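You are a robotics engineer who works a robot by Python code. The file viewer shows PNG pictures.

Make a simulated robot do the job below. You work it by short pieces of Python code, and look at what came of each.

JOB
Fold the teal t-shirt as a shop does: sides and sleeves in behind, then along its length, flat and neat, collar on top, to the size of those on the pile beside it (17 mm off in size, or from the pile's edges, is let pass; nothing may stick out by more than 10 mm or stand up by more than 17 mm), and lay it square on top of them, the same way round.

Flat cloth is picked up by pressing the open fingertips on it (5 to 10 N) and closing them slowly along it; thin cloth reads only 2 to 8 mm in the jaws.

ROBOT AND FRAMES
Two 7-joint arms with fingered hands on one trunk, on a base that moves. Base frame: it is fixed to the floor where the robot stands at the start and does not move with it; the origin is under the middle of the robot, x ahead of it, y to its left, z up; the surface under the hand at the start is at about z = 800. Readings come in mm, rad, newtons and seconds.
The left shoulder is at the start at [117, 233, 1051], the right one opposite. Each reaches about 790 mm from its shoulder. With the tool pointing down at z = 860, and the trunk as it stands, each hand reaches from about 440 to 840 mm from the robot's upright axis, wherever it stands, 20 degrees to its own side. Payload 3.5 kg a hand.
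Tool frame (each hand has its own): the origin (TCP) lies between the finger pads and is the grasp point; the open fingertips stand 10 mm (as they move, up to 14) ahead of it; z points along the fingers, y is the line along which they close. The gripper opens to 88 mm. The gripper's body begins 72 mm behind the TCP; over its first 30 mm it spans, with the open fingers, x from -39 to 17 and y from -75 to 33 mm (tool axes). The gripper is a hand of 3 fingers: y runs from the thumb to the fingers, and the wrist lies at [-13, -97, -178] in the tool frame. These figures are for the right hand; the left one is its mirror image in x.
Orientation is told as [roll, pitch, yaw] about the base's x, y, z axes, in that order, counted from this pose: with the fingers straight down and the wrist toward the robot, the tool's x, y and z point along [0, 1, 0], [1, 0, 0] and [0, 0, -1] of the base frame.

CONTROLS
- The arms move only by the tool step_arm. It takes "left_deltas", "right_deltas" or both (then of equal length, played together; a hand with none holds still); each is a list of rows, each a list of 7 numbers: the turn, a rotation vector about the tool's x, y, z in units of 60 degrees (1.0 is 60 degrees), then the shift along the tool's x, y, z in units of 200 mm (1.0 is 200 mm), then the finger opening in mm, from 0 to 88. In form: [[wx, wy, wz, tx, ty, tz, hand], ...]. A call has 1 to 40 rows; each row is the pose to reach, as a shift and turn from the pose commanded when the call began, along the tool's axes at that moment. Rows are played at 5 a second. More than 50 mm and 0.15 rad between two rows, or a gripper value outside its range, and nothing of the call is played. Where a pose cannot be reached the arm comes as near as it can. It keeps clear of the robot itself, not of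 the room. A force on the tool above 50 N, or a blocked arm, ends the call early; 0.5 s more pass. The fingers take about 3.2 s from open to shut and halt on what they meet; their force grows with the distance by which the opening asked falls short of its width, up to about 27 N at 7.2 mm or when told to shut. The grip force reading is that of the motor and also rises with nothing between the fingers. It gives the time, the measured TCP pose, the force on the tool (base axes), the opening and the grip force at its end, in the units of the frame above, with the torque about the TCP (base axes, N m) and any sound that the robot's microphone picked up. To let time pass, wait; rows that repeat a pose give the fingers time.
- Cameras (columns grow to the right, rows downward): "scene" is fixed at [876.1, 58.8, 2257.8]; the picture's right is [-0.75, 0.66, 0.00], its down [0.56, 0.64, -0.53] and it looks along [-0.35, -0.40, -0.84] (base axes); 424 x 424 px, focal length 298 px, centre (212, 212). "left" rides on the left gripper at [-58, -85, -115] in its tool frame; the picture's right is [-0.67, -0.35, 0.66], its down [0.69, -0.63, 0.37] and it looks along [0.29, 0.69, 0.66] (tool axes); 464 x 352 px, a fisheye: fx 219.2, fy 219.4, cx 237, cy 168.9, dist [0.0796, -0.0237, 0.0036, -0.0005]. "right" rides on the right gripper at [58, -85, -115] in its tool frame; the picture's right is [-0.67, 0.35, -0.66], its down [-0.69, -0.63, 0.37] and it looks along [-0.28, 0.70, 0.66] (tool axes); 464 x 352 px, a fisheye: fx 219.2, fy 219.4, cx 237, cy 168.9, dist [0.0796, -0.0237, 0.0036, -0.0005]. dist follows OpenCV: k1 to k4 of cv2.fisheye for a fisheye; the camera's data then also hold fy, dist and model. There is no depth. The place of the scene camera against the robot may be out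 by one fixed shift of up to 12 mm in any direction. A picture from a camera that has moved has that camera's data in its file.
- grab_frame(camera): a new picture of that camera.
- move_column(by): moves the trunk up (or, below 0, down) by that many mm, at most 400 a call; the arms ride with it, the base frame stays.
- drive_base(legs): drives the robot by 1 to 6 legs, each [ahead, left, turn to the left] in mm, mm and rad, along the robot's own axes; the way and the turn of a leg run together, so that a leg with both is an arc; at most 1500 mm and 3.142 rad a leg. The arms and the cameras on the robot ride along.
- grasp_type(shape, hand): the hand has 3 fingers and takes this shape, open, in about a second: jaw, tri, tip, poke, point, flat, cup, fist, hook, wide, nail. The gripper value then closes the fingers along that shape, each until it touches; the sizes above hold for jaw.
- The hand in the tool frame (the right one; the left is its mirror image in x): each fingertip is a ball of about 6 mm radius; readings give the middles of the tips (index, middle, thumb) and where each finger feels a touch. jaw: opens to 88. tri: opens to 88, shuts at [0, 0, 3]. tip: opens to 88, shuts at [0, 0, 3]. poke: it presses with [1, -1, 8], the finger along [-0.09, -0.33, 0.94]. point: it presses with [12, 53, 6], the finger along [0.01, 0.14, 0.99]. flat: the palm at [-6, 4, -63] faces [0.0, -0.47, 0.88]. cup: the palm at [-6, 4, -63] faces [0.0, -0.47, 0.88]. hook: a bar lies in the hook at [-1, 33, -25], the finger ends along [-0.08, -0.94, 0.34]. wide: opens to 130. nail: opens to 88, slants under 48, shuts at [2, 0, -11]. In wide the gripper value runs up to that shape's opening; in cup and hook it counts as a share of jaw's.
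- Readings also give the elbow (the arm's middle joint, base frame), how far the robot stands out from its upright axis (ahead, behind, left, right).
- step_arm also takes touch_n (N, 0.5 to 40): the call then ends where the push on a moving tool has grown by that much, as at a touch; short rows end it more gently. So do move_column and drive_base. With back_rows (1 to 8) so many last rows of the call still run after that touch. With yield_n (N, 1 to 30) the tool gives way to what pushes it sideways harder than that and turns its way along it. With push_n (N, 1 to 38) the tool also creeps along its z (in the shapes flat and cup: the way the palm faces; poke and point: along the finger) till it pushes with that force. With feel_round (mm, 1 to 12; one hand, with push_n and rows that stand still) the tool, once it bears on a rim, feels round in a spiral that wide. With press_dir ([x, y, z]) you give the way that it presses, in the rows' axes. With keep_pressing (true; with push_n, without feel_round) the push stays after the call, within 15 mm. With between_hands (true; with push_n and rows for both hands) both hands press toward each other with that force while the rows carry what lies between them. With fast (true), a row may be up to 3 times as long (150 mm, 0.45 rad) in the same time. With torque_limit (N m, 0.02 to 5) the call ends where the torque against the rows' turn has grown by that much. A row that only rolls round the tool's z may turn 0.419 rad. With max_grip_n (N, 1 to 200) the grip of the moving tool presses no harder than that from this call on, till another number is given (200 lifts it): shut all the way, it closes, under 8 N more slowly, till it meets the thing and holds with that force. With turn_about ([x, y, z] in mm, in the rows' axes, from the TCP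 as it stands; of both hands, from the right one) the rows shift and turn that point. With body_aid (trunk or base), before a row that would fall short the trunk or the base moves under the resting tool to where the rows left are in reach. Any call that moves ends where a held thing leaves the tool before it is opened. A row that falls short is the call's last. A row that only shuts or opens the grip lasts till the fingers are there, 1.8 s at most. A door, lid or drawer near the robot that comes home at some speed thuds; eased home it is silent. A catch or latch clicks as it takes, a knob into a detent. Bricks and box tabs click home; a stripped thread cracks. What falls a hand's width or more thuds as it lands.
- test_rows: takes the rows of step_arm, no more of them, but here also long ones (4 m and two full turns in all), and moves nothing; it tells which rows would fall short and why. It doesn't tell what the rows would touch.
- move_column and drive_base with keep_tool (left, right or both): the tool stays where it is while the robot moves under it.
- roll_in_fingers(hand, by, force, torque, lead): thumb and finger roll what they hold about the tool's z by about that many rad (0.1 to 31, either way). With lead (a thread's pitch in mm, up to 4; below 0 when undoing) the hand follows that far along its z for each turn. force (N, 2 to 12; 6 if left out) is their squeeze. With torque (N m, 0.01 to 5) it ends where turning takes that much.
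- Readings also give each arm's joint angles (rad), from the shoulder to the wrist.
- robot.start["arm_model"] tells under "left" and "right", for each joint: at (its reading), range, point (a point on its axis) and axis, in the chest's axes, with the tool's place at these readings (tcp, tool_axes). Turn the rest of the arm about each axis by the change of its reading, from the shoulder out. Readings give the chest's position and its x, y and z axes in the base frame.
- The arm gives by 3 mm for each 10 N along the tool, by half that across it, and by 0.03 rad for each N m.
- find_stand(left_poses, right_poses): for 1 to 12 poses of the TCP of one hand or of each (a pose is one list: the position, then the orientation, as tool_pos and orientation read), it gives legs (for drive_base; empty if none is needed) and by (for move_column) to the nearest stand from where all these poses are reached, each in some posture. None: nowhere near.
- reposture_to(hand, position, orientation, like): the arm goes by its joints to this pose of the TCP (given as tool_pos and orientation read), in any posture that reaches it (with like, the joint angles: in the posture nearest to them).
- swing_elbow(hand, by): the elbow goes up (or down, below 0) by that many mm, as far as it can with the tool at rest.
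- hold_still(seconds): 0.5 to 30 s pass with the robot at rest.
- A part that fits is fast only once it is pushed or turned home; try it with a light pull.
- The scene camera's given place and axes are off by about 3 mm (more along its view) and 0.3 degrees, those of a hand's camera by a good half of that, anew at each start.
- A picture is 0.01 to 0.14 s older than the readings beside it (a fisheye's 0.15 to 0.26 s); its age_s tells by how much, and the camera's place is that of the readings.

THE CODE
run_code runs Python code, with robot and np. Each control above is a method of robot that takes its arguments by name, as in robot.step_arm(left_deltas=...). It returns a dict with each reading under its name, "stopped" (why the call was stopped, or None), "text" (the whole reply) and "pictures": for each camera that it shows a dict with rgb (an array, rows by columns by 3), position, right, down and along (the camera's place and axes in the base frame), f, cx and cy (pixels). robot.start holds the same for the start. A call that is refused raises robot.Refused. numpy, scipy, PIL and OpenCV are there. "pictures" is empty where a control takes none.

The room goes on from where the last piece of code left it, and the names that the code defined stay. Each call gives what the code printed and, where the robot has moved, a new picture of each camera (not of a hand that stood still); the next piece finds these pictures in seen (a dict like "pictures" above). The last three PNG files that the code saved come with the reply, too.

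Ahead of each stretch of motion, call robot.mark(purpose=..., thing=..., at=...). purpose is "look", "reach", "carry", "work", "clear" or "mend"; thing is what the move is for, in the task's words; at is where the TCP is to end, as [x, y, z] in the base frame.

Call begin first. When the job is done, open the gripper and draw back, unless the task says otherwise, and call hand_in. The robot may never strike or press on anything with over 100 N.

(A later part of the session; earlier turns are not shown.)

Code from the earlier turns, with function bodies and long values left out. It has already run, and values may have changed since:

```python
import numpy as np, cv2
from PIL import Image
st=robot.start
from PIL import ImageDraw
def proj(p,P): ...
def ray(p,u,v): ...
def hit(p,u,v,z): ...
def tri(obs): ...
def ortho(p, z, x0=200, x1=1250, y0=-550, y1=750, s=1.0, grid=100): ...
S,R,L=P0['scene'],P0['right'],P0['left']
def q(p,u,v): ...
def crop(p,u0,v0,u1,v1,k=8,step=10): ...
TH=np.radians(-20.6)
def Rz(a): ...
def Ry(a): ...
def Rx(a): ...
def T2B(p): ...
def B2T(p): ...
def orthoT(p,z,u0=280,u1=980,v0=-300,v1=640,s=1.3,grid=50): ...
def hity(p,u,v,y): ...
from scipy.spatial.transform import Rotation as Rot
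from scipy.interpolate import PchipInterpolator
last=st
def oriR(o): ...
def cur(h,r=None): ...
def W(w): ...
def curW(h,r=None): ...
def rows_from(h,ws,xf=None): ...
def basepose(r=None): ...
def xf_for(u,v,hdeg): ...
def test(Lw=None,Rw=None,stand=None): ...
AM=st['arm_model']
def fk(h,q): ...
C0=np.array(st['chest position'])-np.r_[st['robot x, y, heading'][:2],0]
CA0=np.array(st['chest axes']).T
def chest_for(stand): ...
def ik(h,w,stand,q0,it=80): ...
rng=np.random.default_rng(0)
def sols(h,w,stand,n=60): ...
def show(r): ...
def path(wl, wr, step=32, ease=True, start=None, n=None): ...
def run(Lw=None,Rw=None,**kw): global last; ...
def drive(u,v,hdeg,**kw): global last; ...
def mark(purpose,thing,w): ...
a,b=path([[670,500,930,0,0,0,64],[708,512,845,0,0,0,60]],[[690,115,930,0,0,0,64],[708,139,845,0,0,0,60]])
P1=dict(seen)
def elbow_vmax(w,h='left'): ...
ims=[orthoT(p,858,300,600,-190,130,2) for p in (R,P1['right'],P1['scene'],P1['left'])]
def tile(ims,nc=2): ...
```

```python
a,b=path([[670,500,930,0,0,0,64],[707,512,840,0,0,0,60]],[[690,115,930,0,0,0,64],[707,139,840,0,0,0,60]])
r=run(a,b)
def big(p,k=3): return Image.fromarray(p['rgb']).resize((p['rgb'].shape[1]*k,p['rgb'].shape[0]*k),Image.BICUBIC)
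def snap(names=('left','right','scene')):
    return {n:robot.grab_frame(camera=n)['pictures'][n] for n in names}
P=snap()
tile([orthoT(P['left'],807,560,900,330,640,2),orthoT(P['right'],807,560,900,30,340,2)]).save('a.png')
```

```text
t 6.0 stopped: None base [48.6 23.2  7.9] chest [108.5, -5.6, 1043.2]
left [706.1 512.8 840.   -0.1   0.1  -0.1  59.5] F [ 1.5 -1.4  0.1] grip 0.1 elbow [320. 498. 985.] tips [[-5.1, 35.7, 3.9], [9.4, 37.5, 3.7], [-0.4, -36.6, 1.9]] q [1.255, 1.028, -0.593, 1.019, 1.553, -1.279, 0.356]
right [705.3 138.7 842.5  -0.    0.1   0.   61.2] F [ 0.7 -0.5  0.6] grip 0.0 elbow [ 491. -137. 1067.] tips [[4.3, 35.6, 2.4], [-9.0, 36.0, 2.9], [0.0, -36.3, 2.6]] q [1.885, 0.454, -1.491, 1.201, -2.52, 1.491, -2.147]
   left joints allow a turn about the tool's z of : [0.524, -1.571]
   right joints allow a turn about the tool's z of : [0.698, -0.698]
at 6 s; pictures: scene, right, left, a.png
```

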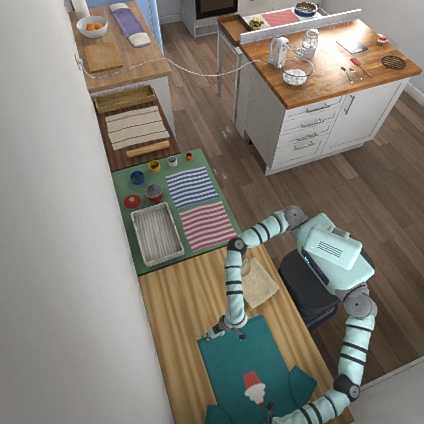

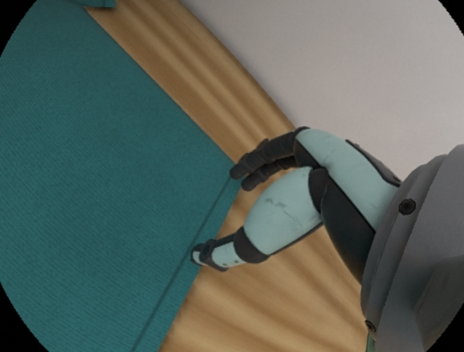

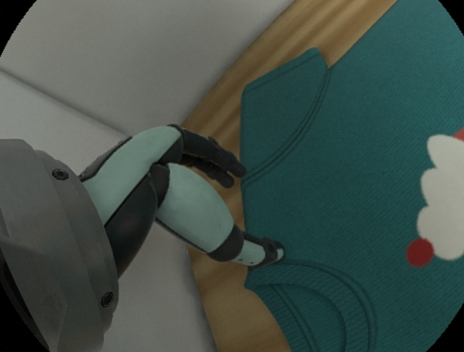

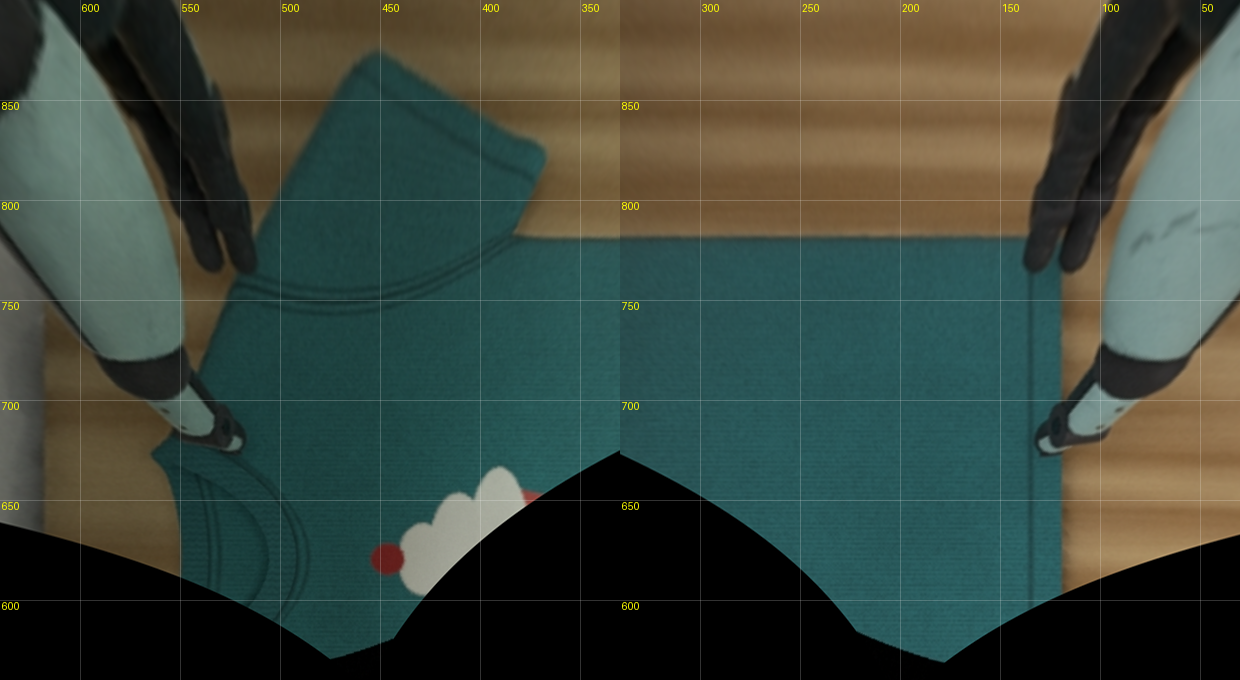

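```python
def raw(Lr=None,Rr=None,**kw):
    global last
    if Lr is not None: kw['left_deltas']=[[float(x) for x in r] for r in Lr]
    if Rr is not None: kw['right_deltas']=[[float(x) for x in r] for r in Rr]
    last=robot.step_arm(**kw); show(last); return last
a,b=path([[707,512,821,0,0,0,60]],[[707,139,821,0,0,0,60]],n=2)
run(a,b)
rows=[[0,0,0,0,0,0,60]]*6
raw(rows,rows,push_n=7)
P=snap(('left','right'))
tile([big(P['left'],2),big(P['right'],2)]).save('a.png')
```

```text
t 7.5 stopped: None base [48.6 23.2  7.9] chest [108.6, -5.6, 1043.2]
left [706.2 510.7 823.1  -0.1   0.1  -0.1  59.5] F [ 1.5 -0.8 -1. ] grip 0.0 elbow [319. 496. 977.] tips [[-5.1, 35.7, 3.9], [9.4, 37.5, 3.7], [-0.4, -36.6, 1.9]] q [1.23, 1.014, -0.595, 1.018, 1.531, -1.243, 0.347]
right [707.2 138.8 820.9  -0.   -0.    0.   61.2] F [ 0.1 -0.7  0.3] grip 0.1 elbow [ 491. -135. 1054.] tips [[4.3, 35.6, 2.4], [-9.0, 36.0, 2.9], [0.0, -36.3, 2.6]] q [1.85, 0.433, -1.503, 1.176, -2.538, 1.456, -2.124]
   left joints allow a turn about the tool's z of : [0.524, -1.571]
   right joints allow a turn about the tool's z of : [0.698, -0.698]
t 9.2 stopped: None base [48.6 23.2  7.9] chest [107.7, -5.7, 1043.4]
left [705.8 510.7 811.2  -0.1   0.2  -0.1  59. ] F [0.9 0.2 3. ] grip 0.0 elbow [318. 495. 971.] tips [[-5.1, 35.7, 3.9], [9.3, 35.3, 3.6], [-0.4, -36.6, 1.9]] q [1.213, 1.0, -0.595, 1.005, 1.515, -1.213, 0.328]
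right [706.9 138.7 811.4  -0.    0.2   0.1  61. ] F [ 0.7 -0.6  4.7] grip 0.0 elbow [ 491. -134. 1048.] tips [[4.3, 35.6, 2.4], [-9.0, 36.0, 2.9], [0.4, -36.7, 2.5]] q [1.834, 0.424, -1.51, 1.168, -2.548, 1.438, -2.108]
   left_mean force : [0.68, -0.28, 1.24]
   right_mean force : [0.07, -0.96, 1.98]
   left joints allow a turn about the tool's z of : [0.524, -1.571]
   right joints allow a turn about the tool's z of : [0.698, -0.698]
at 9 s; pictures: scene, right, left, a.png
```

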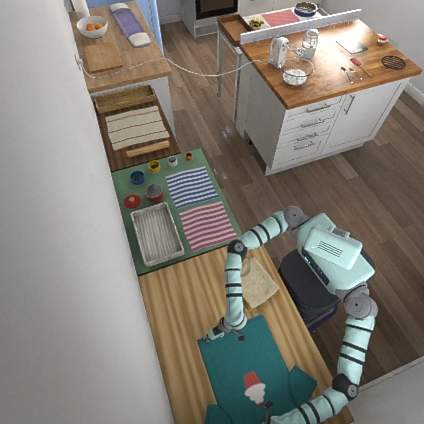

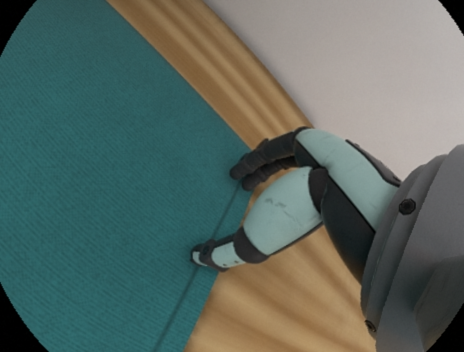

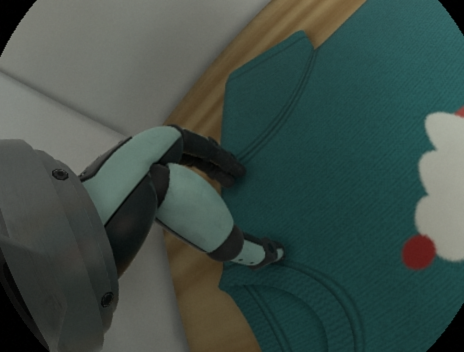

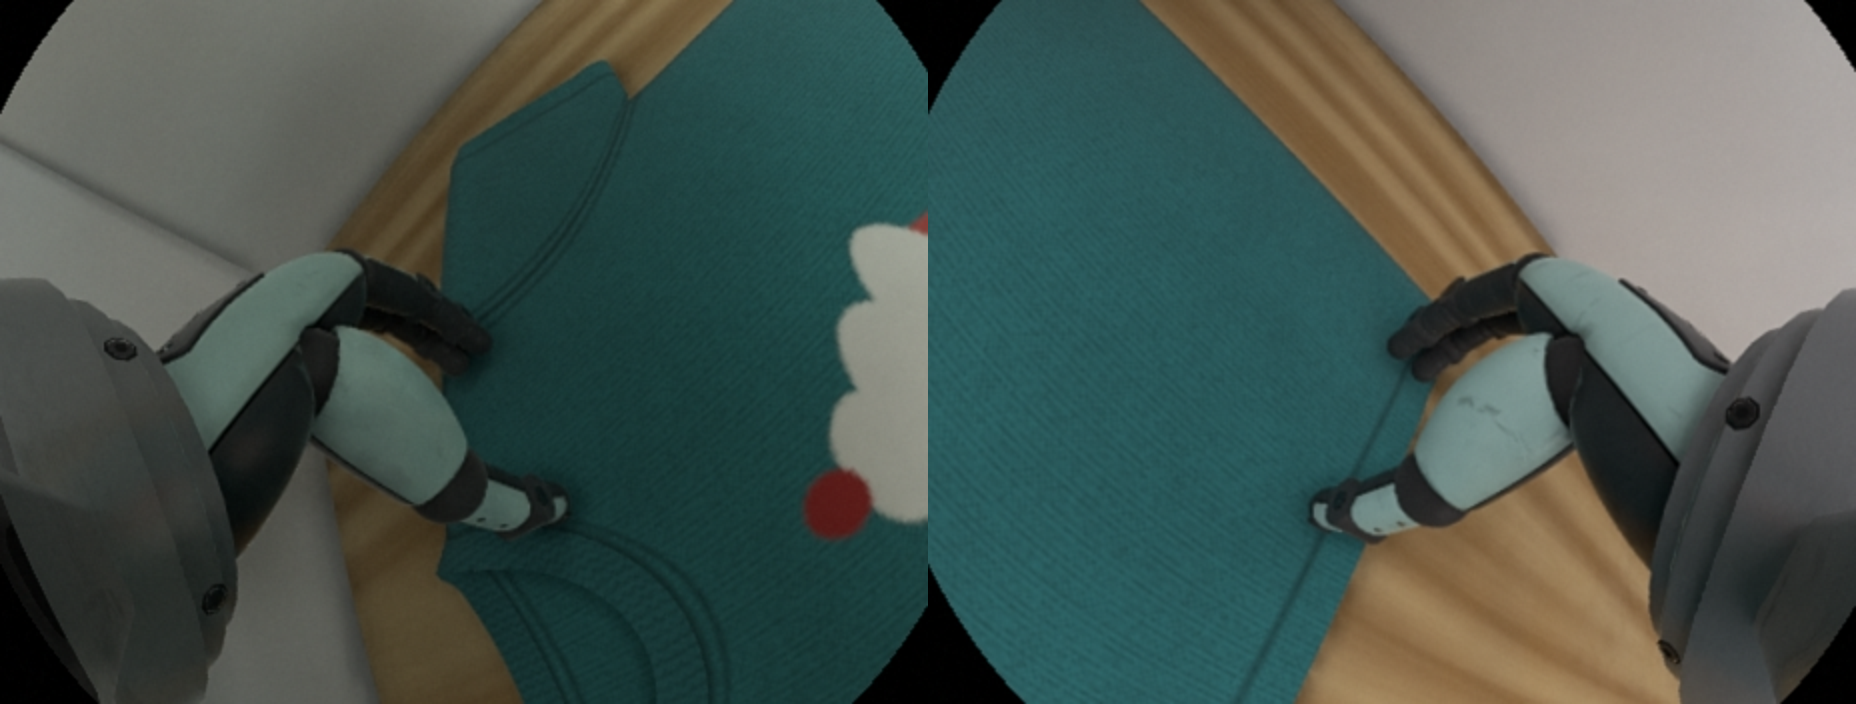

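```python
def closing(o0,n0=3,n=12,n1=2): return [[0,0,0,0,0,0,o] for o in [o0]*n0+list(np.linspace(o0,0,n+1)[1:])+[0]*n1]
rows=closing(60)
raw(rows,rows,push_n=7)
P=snap(('left','right'))
tile([big(P['left'],2),big(P['right'],2)]).save('a.png')
```

```text
t 17.8 stopped: None base [48.6 23.2  7.9] chest [105.7, -5.9, 1043.4]
left [705.2 509.6 810.3  -0.2   0.1  -0.1   6.8] F [ 0.4 -0.9  7.7] grip 27.0 elbow [320. 493. 970.] tips [[-5.3, 9.4, 3.1], [9.2, 7.8, 2.3], [-1.8, -3.9, -0.3]] q [1.215, 0.993, -0.595, 0.995, 1.515, -1.213, 0.321]
right [706.6 138.6 810.5  -0.    0.3   0.2   6. ] F [ 0.8 -0.1  7.5] grip 27.0 elbow [ 491. -133. 1047.] tips [[5.8, 8.2, 3.6], [-9.8, 6.9, 0.6], [0.6, -2.8, -0.4]] q [1.831, 0.419, -1.511, 1.159, -2.545, 1.431, -2.107]
   left_mean force : [0.99, -0.3, 6.5]
   right_mean force : [0.53, -0.54, 6.58]
   left joints allow a turn about the tool's z of : [0.524, -1.571]
   right joints allow a turn about the tool's z of : [0.698, -0.698]
at 18 s; pictures: scene, right, left, a.png
```

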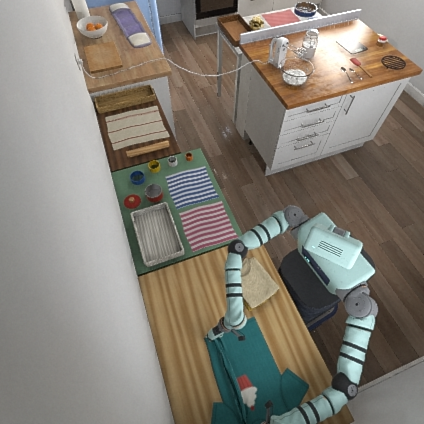

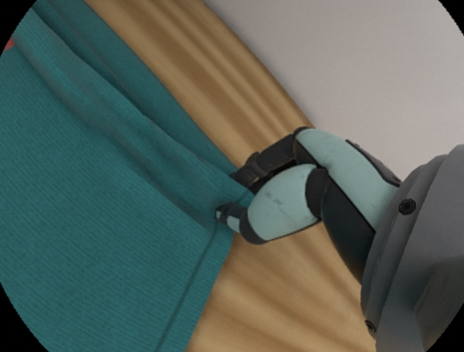

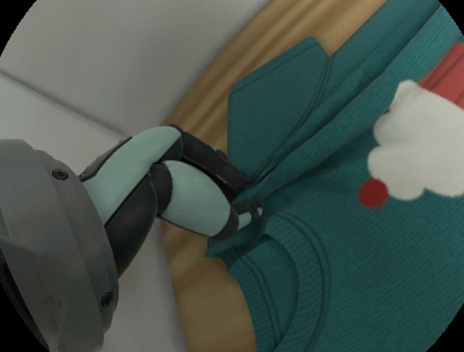

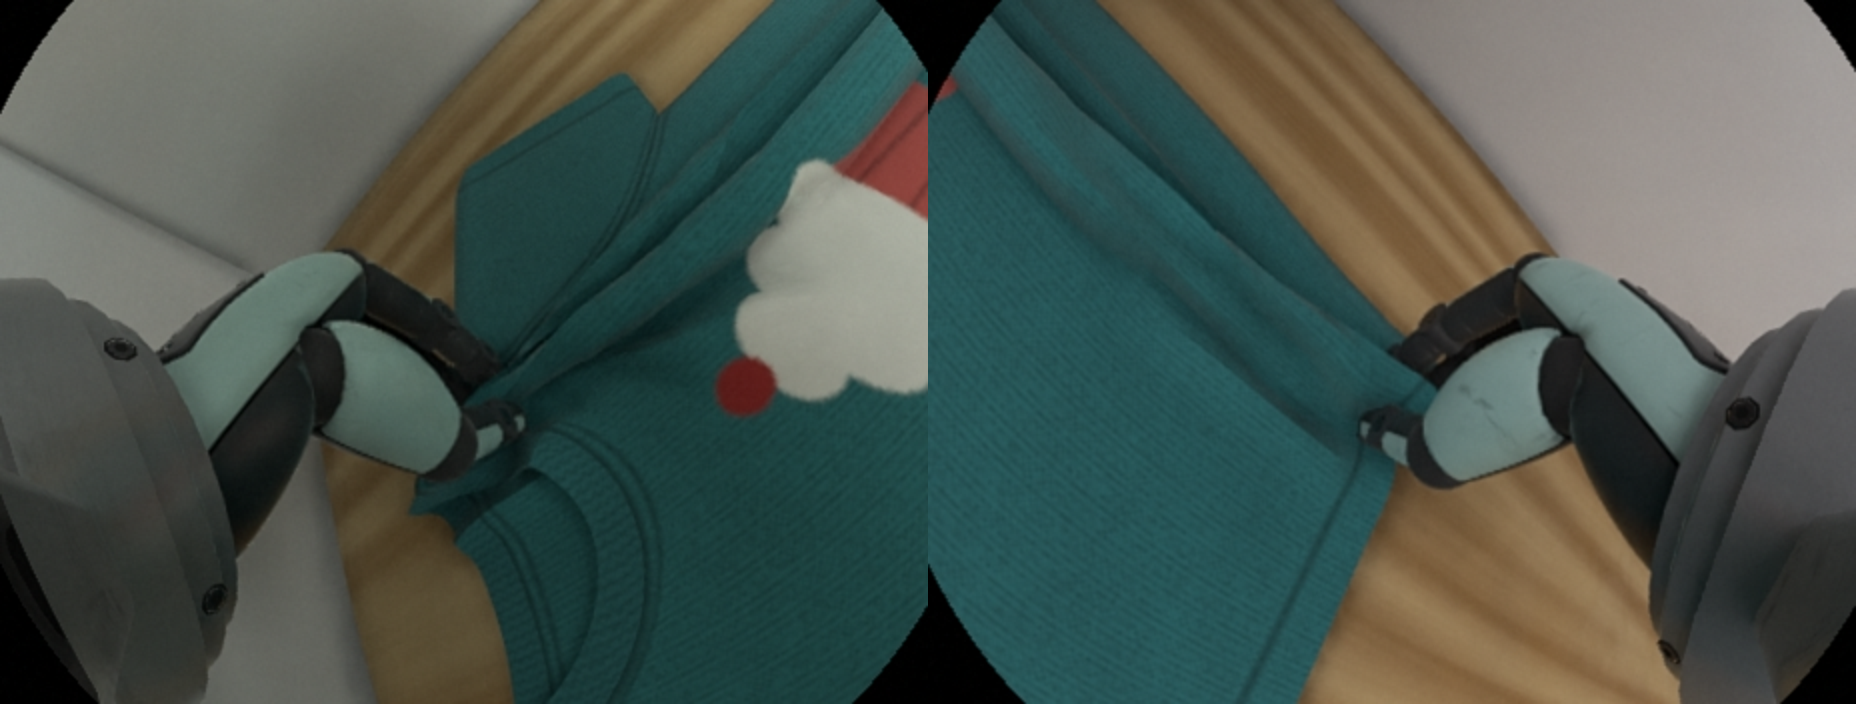

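```python
show(last)
P=snap()
tile([orthoT(P['left'],805,560,900,330,640,2),orthoT(P['right'],805,560,900,30,340,2)]).save('a.png')
orthoT(P['scene'],805,320,920,50,640,1.6).save('b.png')
crop(P['left'],180,140,340,300,6).save('c.png')
```

```text
t 17.8 stopped: None base [48.6 23.2  7.9] chest [105.7, -5.9, 1043.4]
left [705.2 509.6 810.3  -0.2   0.1  -0.1   6.8] F [ 0.4 -0.9  7.7] grip 27.0 elbow [320. 493. 970.] tips [[-5.3, 9.4, 3.1], [9.2, 7.8, 2.3], [-1.8, -3.9, -0.3]] q [1.215, 0.993, -0.595, 0.995, 1.515, -1.213, 0.321]
right [706.6 138.6 810.5  -0.    0.3   0.2   6. ] F [ 0.8 -0.1  7.5] grip 27.0 elbow [ 491. -133. 1047.] tips [[5.8, 8.2, 3.6], [-9.8, 6.9, 0.6], [0.6, -2.8, -0.4]] q [1.831, 0.419, -1.511, 1.159, -2.545, 1.431, -2.107]
   left_mean force : [0.99, -0.3, 6.5]
   right_mean force : [0.53, -0.54, 6.58]
   left joints allow a turn about the tool's z of : [0.524, -1.571]
   right joints allow a turn about the tool's z of : [0.698, -0.698]
at 18 s; pictures: a.png, b.png, c.png
```

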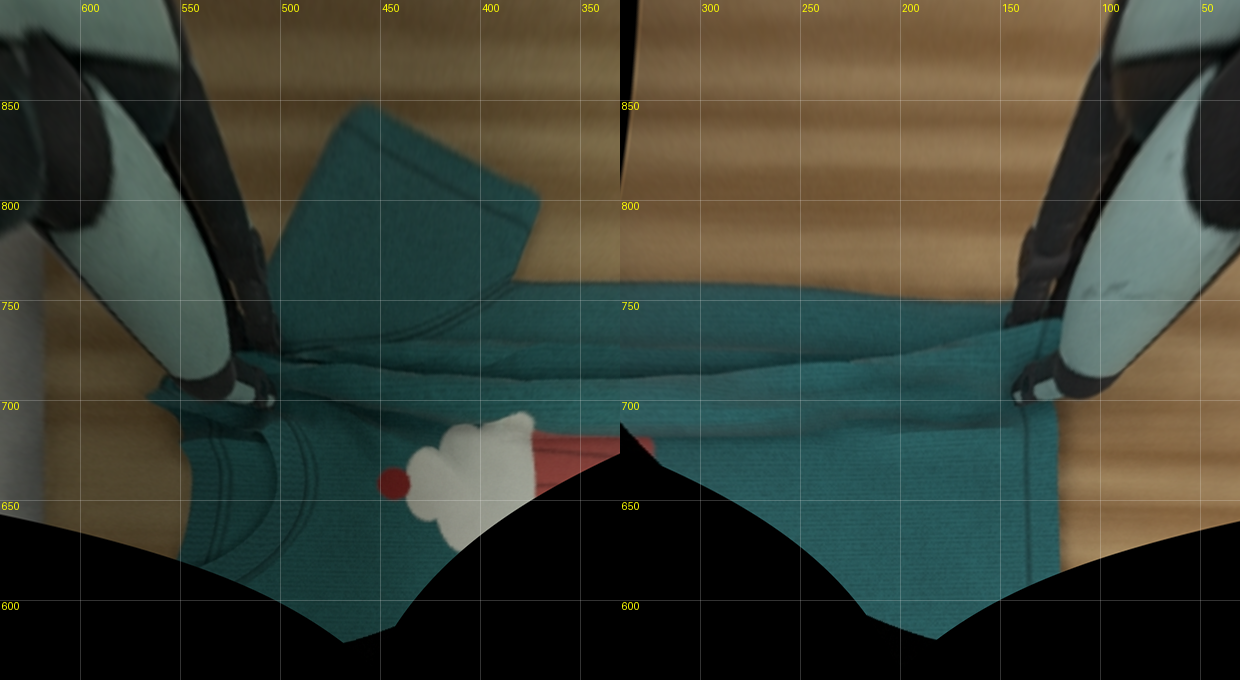

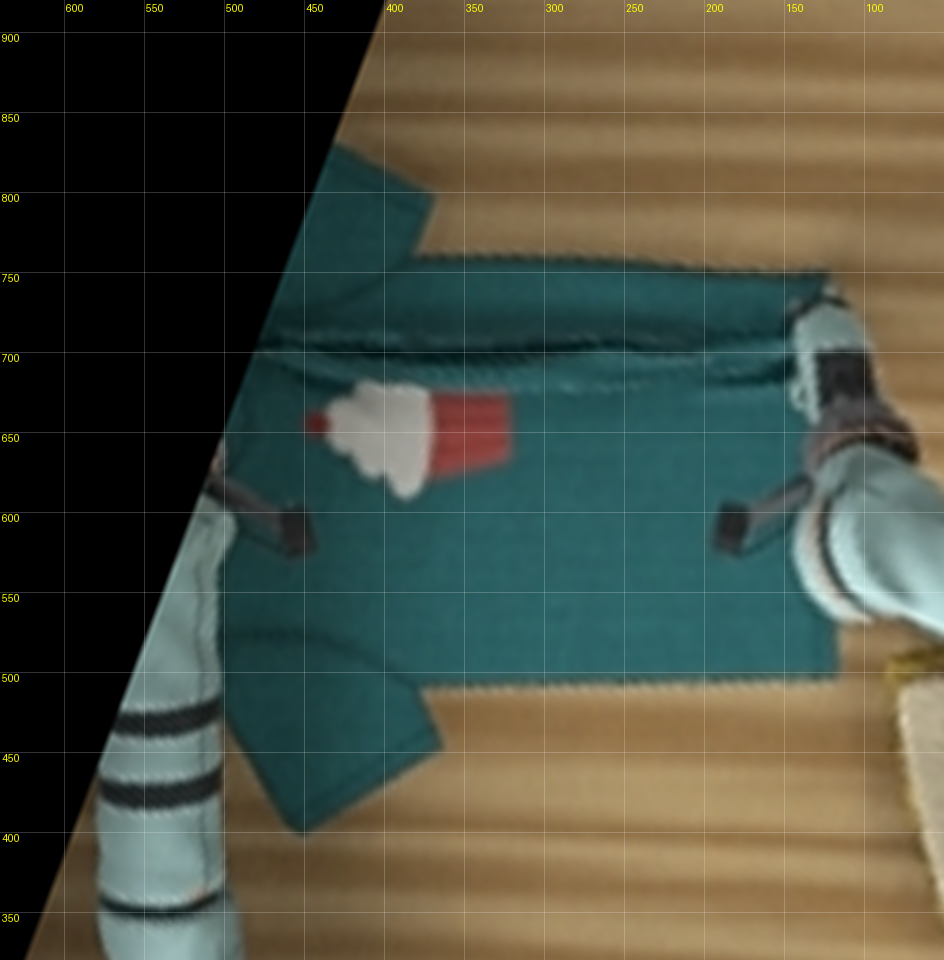

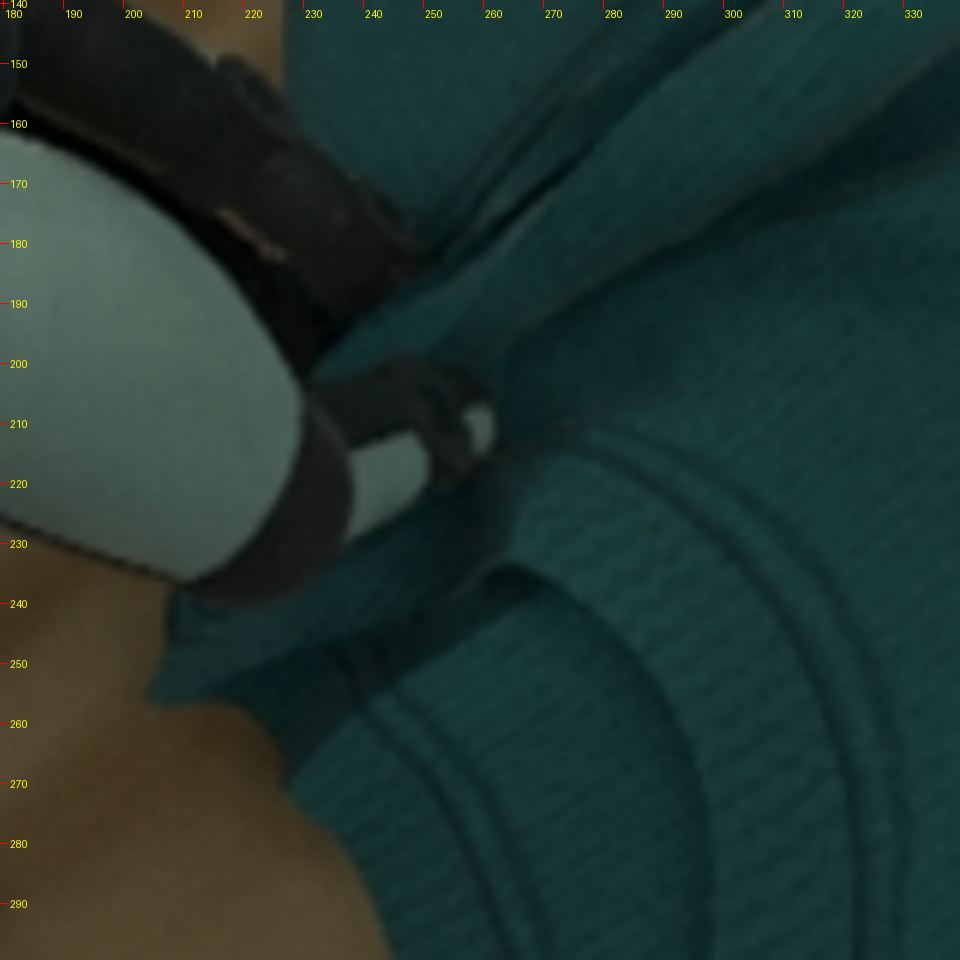

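```python
def pair(ws,dv): return [[w[0],w[1]-dv,*w[2:]] for w in ws]
wl=[[707,511,860,0,0,0,0],[735,516,1000,0,22,0,0],[805,521,1135,0,42,0,0]]
a,b=path(wl,pair(wl,373),step=24)
print(len(a),test(a,b),[elbow_vmax(w)[0] for w in a])
mark('work','teal t-shirt: turn it face down with the far side folded in',wl[-1])
run(a,b)
P=snap()
tile([big(P['left'],2),big(P['right'],2)]).save('a.png')
crop(P['scene'],150,250,370,424,5).save('b.png')
```

```text
18 every row is in reach [499, 500, 500, 500, 504, 509, 514, 518, 520, 519, 517, 513, 508, 500, 490, 479, 471, 466]
t 22.7 stopped: None base [48.6 23.2  7.9] chest [109.0, -5.6, 1042.7]
left [ 806.4  520.9 1130.6   -0.    41.8    0.6    5. ] F [ 0.5  0.6 -0.3] grip 27.2 elbow [ 363.  461. 1073.] tips [[-4.1, 9.8, 3.2], [9.2, 7.8, 2.3], [-2.1, -2.6, 1.9]] q [1.649, 0.963, -0.391, 0.749, 1.386, -0.867, 0.002]
right [ 807.2  149.5 1131.     0.1   41.7   -0.4    5. ] F [ 1.4  0.1 -1.8] grip 27.1 elbow [ 443.  -99. 1201.] tips [[5.8, 8.2, 3.6], [-10.0, 6.9, 2.1], [0.6, -2.8, -0.4]] q [2.379, 0.426, -1.836, 0.946, -2.557, 1.21, -1.957]
   left joints allow a turn about the tool's z of : [0.175, -1.396]
   right joints allow a turn about the tool's z of : [0.349, -0.698]
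at 23 s; pictures: scene, right, left, a.png, b.png
```

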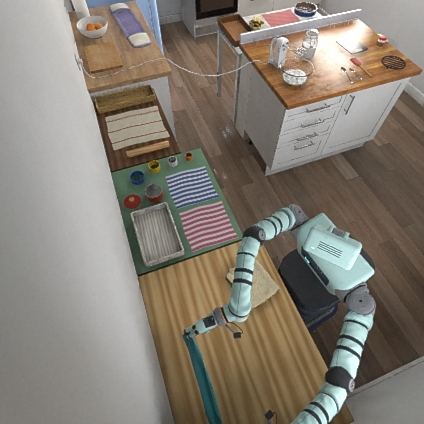

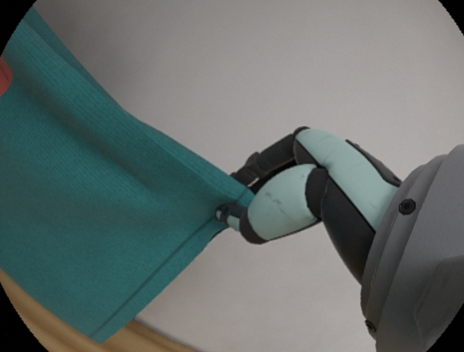

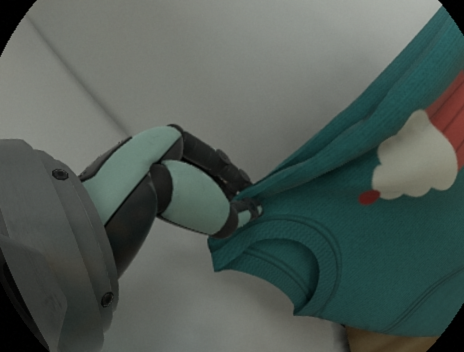

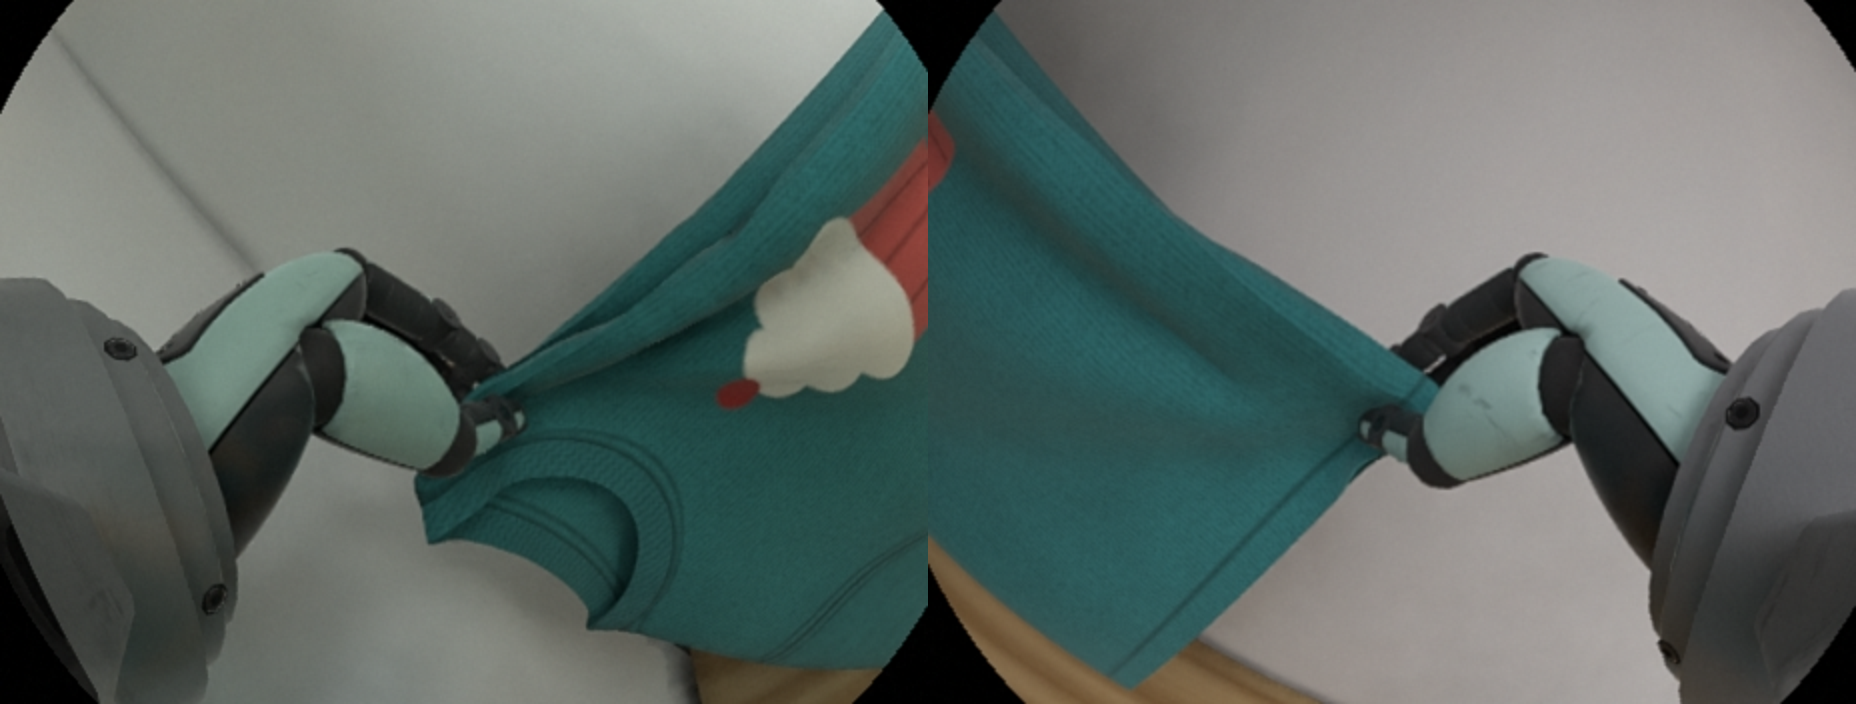

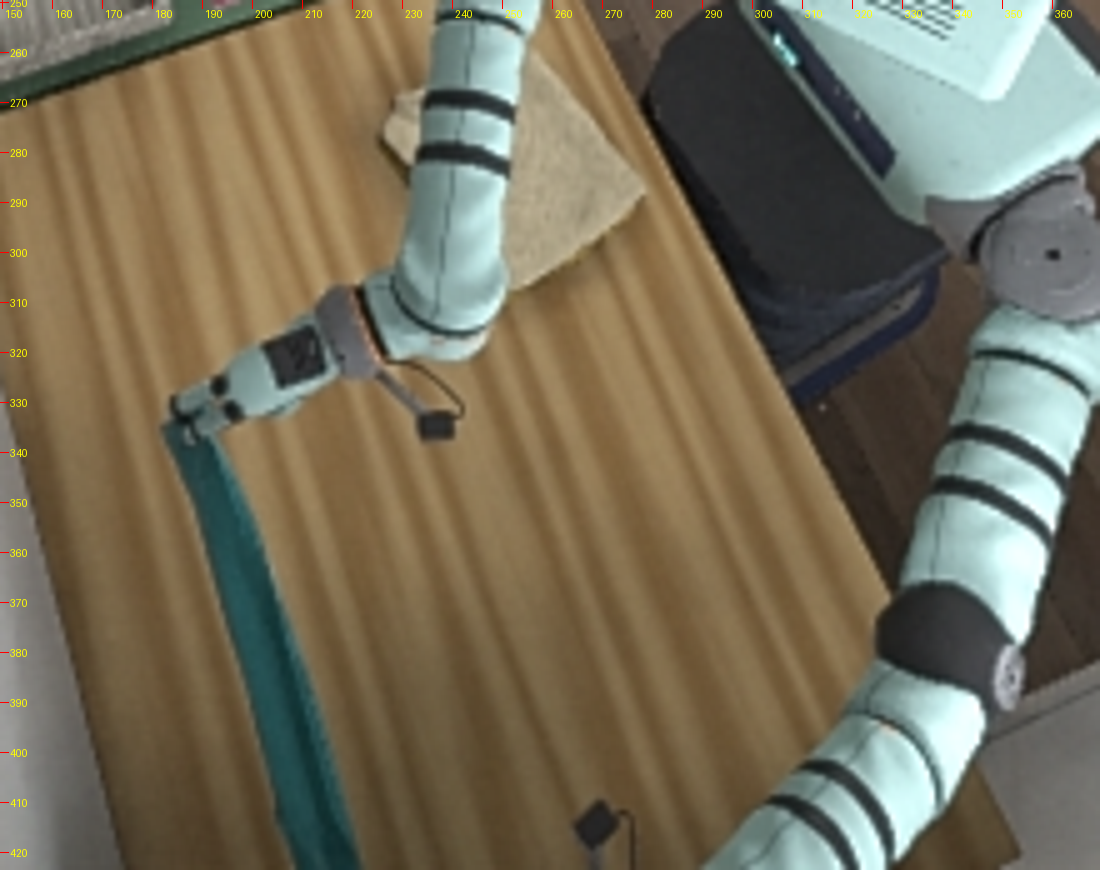

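```python
def orthoP(p,O,e1,e2,a0,a1,b0,b1,s=1.5,grid=50):
    # plane O+a*e1+b*e2 (table frame); picture right = -a, up = +b
    As=np.arange(a1,a0,-1/s);Bs=np.arange(b1,b0,-1/s)
    Bm,Am=np.meshgrid(Bs,As,indexing='ij')
    X=np.array(O,float)+Am[...,None]*np.array(e1,float)+Bm[...,None]*np.array(e2,float)
    uv=proj(p,T2B(X)).astype(np.float32)
    I=Image.fromarray(cv2.remap(p['rgb'],uv[...,0],uv[...,1],cv2.INTER_CUBIC));D=ImageDraw.Draw(I,'RGBA')
    for x in range(int(np.ceil(b0/grid))*grid,b1,grid):
        D.line([(0,(b1-x)*s),(I.width,(b1-x)*s)],fill=(255,255,255,50));D.text((2,(b1-x)*s),str(x),fill=(255,255,0))
    for y in range(int(np.ceil(a0/grid))*grid,a1,grid):
        D.line([((a1-y)*s,0),((a1-y)*s,I.height)],fill=(255,255,255,50));D.text(((a1-y)*s+2,2),str(y),fill=(255,255,0))
    return I
tile([orthoP(P[k],[815,0,0],[0,1,0],[0,0,1],80,620,780,1200) for k in('left','right')]).save('a.png')
print(B2T(P['scene']['position']))
```

```text
[ 799.4  363.3 2257.8]
at 23 s; pictures: a.png
```

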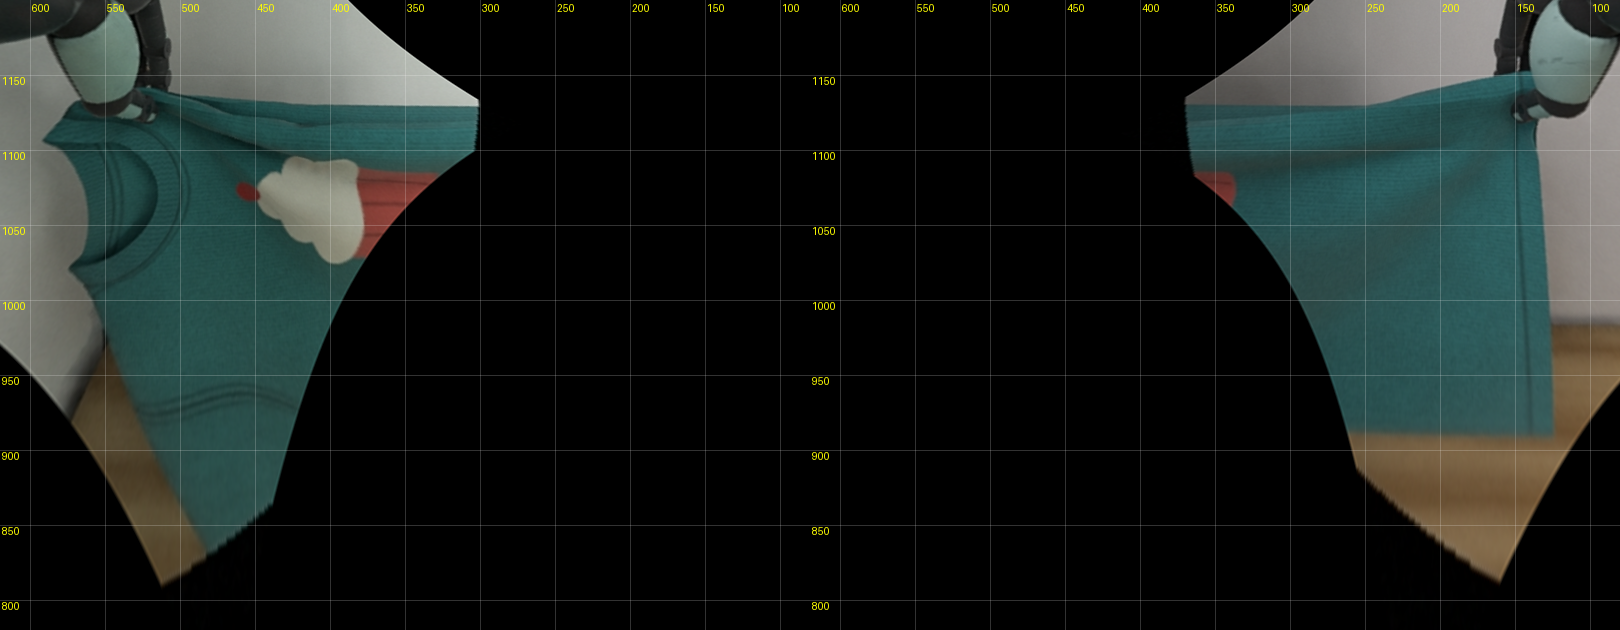

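```python
wl=[[785,524,1108,0,41,0,0],[700,524,1025,0,38,0,0],[600,524,930,0,32,0,0],[520,524,857,0,26,0,0],[470,524,826,0,22,0,0]]
a,b=path(wl,pair(wl,377),step=20)
print(len(a),test(a,b),[elbow_vmax(w)[0] for w in a])
```

```text
26 every row is in reach [479, 492, 507, 519, 530, 539, 546, 553, 558, 562, 566, 568, 571, 572, 573, 574, 574, 574, 573, 572, 571, 569, 567, 565, 564, 563]
at 23 s; pictures: scene
```

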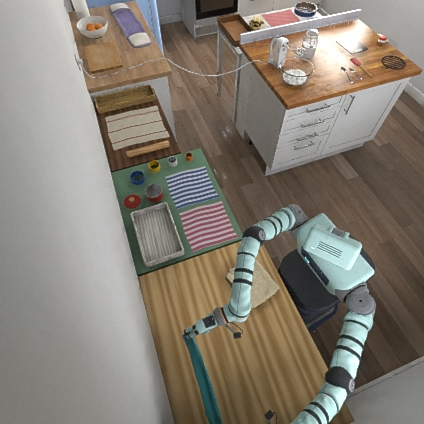

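```python
obs=[(L,335/3,0),(L,500/3,122/3),(L,690/3,260/3),(R,503/3,0),(R,485/3,35/3),(P1['left'],10,43),(P1['left'],120,129),(P['left'],30,18),(P['left'],125,132)]
A_=[];b_=[]
for p,u,v in obs:
    d=B2T(ray(p,u,v))[:2];d/=np.linalg.norm(d);o=B2T(p['position'])[:2];n=np.array([-d[1],d[0]]);A_.append(n);b_.append(n@o)
    print(o,np.degrees(np.arctan2(d[1],d[0])),'v at u=985',o[1]+d[1]/d[0]*(985-o[0]))
print(np.linalg.lstsq(np.array(A_),np.array(b_),rcond=None)[0])
# baseboard foot on the floor
for uv in [(350,270),(357,310),(364,350)]: print(B2T(hit(L,*uv,0)))
for uv in [(342,395),(380,378),(416,361)]: print(B2T(hit(S,*uv,0)))
print(last['stands out'])
```

```text
[261.5 334.7] 23.875974934429518 v at u=985 654.9588964512806
[261.5 334.7] 24.088255237041093 v at u=985 658.1701159980355
[261.5 334.7] 23.063837614086175 v at u=985 642.7693498049642
[443.8  36.7] 48.99619494632727 v at u=985 659.2137133798977
[443.8  36.7] 48.67788242901522 v at u=985 652.27306659239
[375.3 293.2] 30.541330527613795 v at u=985 652.9185998770984
[375.3 293.2] 35.872211890503266 v at u=985 734.078994195665
[665.6 462.8] 30.199483513415412 v at u=985 648.6605516103688
[665.6 462.8] 30.687543368430752 v at u=985 652.3207247206174
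[962.1 646.6]
[317.6 621.7   0. ]
[104.7 630.4   0. ]
[-111.7  629.4    0. ]
[  3.3 628.7   0. ]
[-287.   635.4    0. ]
[-580.4  637.6    0. ]
[840.0, 260.0, 480.0, 300.0]
at 23 s; pictures: none, as the robot has not moved
```

```python
wl=[[785,522,1108,0,41,0,0],[700,522,1025,2,38,0,0],[600,522,930,3,32,0,0],[520,522,857,2,26,0,0],[470,522,826,0,22,0,0]]
wr=[[w[0],145,w[2],0,*w[4:]] for w in wl]
a,b=path(wl,wr,step=20)
print(len(a),test(a,b),max(elbow_vmax(w)[0] for w in a))
mark('work','teal t-shirt: lay it face down with the first side folded in',wl[-1])
run(a,b)
P=snap()
tile([big(P['left'],2),big(P['right'],2)]).save('a.png')
tile([orthoT(P[k],810,380,860,80,620,1.5) for k in('left','right')]).save('b.png')
orthoT(P['scene'],810,320,920,50,640,1.6).save('c.png')
```

```text
26 every row is in reach 574
t 29.4 stopped: None base [48.6 23.2  7.9] chest [107.0, -4.5, 1042.8]
left [470.4 521.7 825.9   0.   21.9  -0.5   3.2] F [ 0.9 -0.5  0.4] grip 26.7 elbow [  30.  567. 1007.] tips [[-4.1, 9.8, 3.2], [10.9, 6.9, 3.3], [-2.1, -2.6, 1.9]] q [-0.349, 1.424, 0.391, 2.084, 1.077, -0.503, 0.653]
right [469.5 144.2 825.6   0.1  21.8   0.1   0.5] F [ 2.3  1.4 -0.8] grip 27.0 elbow [ 436.  -38. 1155.] tips [[5.1, 7.9, 4.0], [-10.0, 5.8, 1.9], [-0.6, -4.0, 0.3]] q [2.302, 0.185, -1.901, 2.051, -2.819, 2.014, -1.201]
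   left joints allow a turn about the tool's z of : [0.175, -1.571]
   right joints allow a turn about the tool's z of : [0.0, -0.524]
at 29 s; pictures: scene, right, left, a.png, b.png, c.png
```

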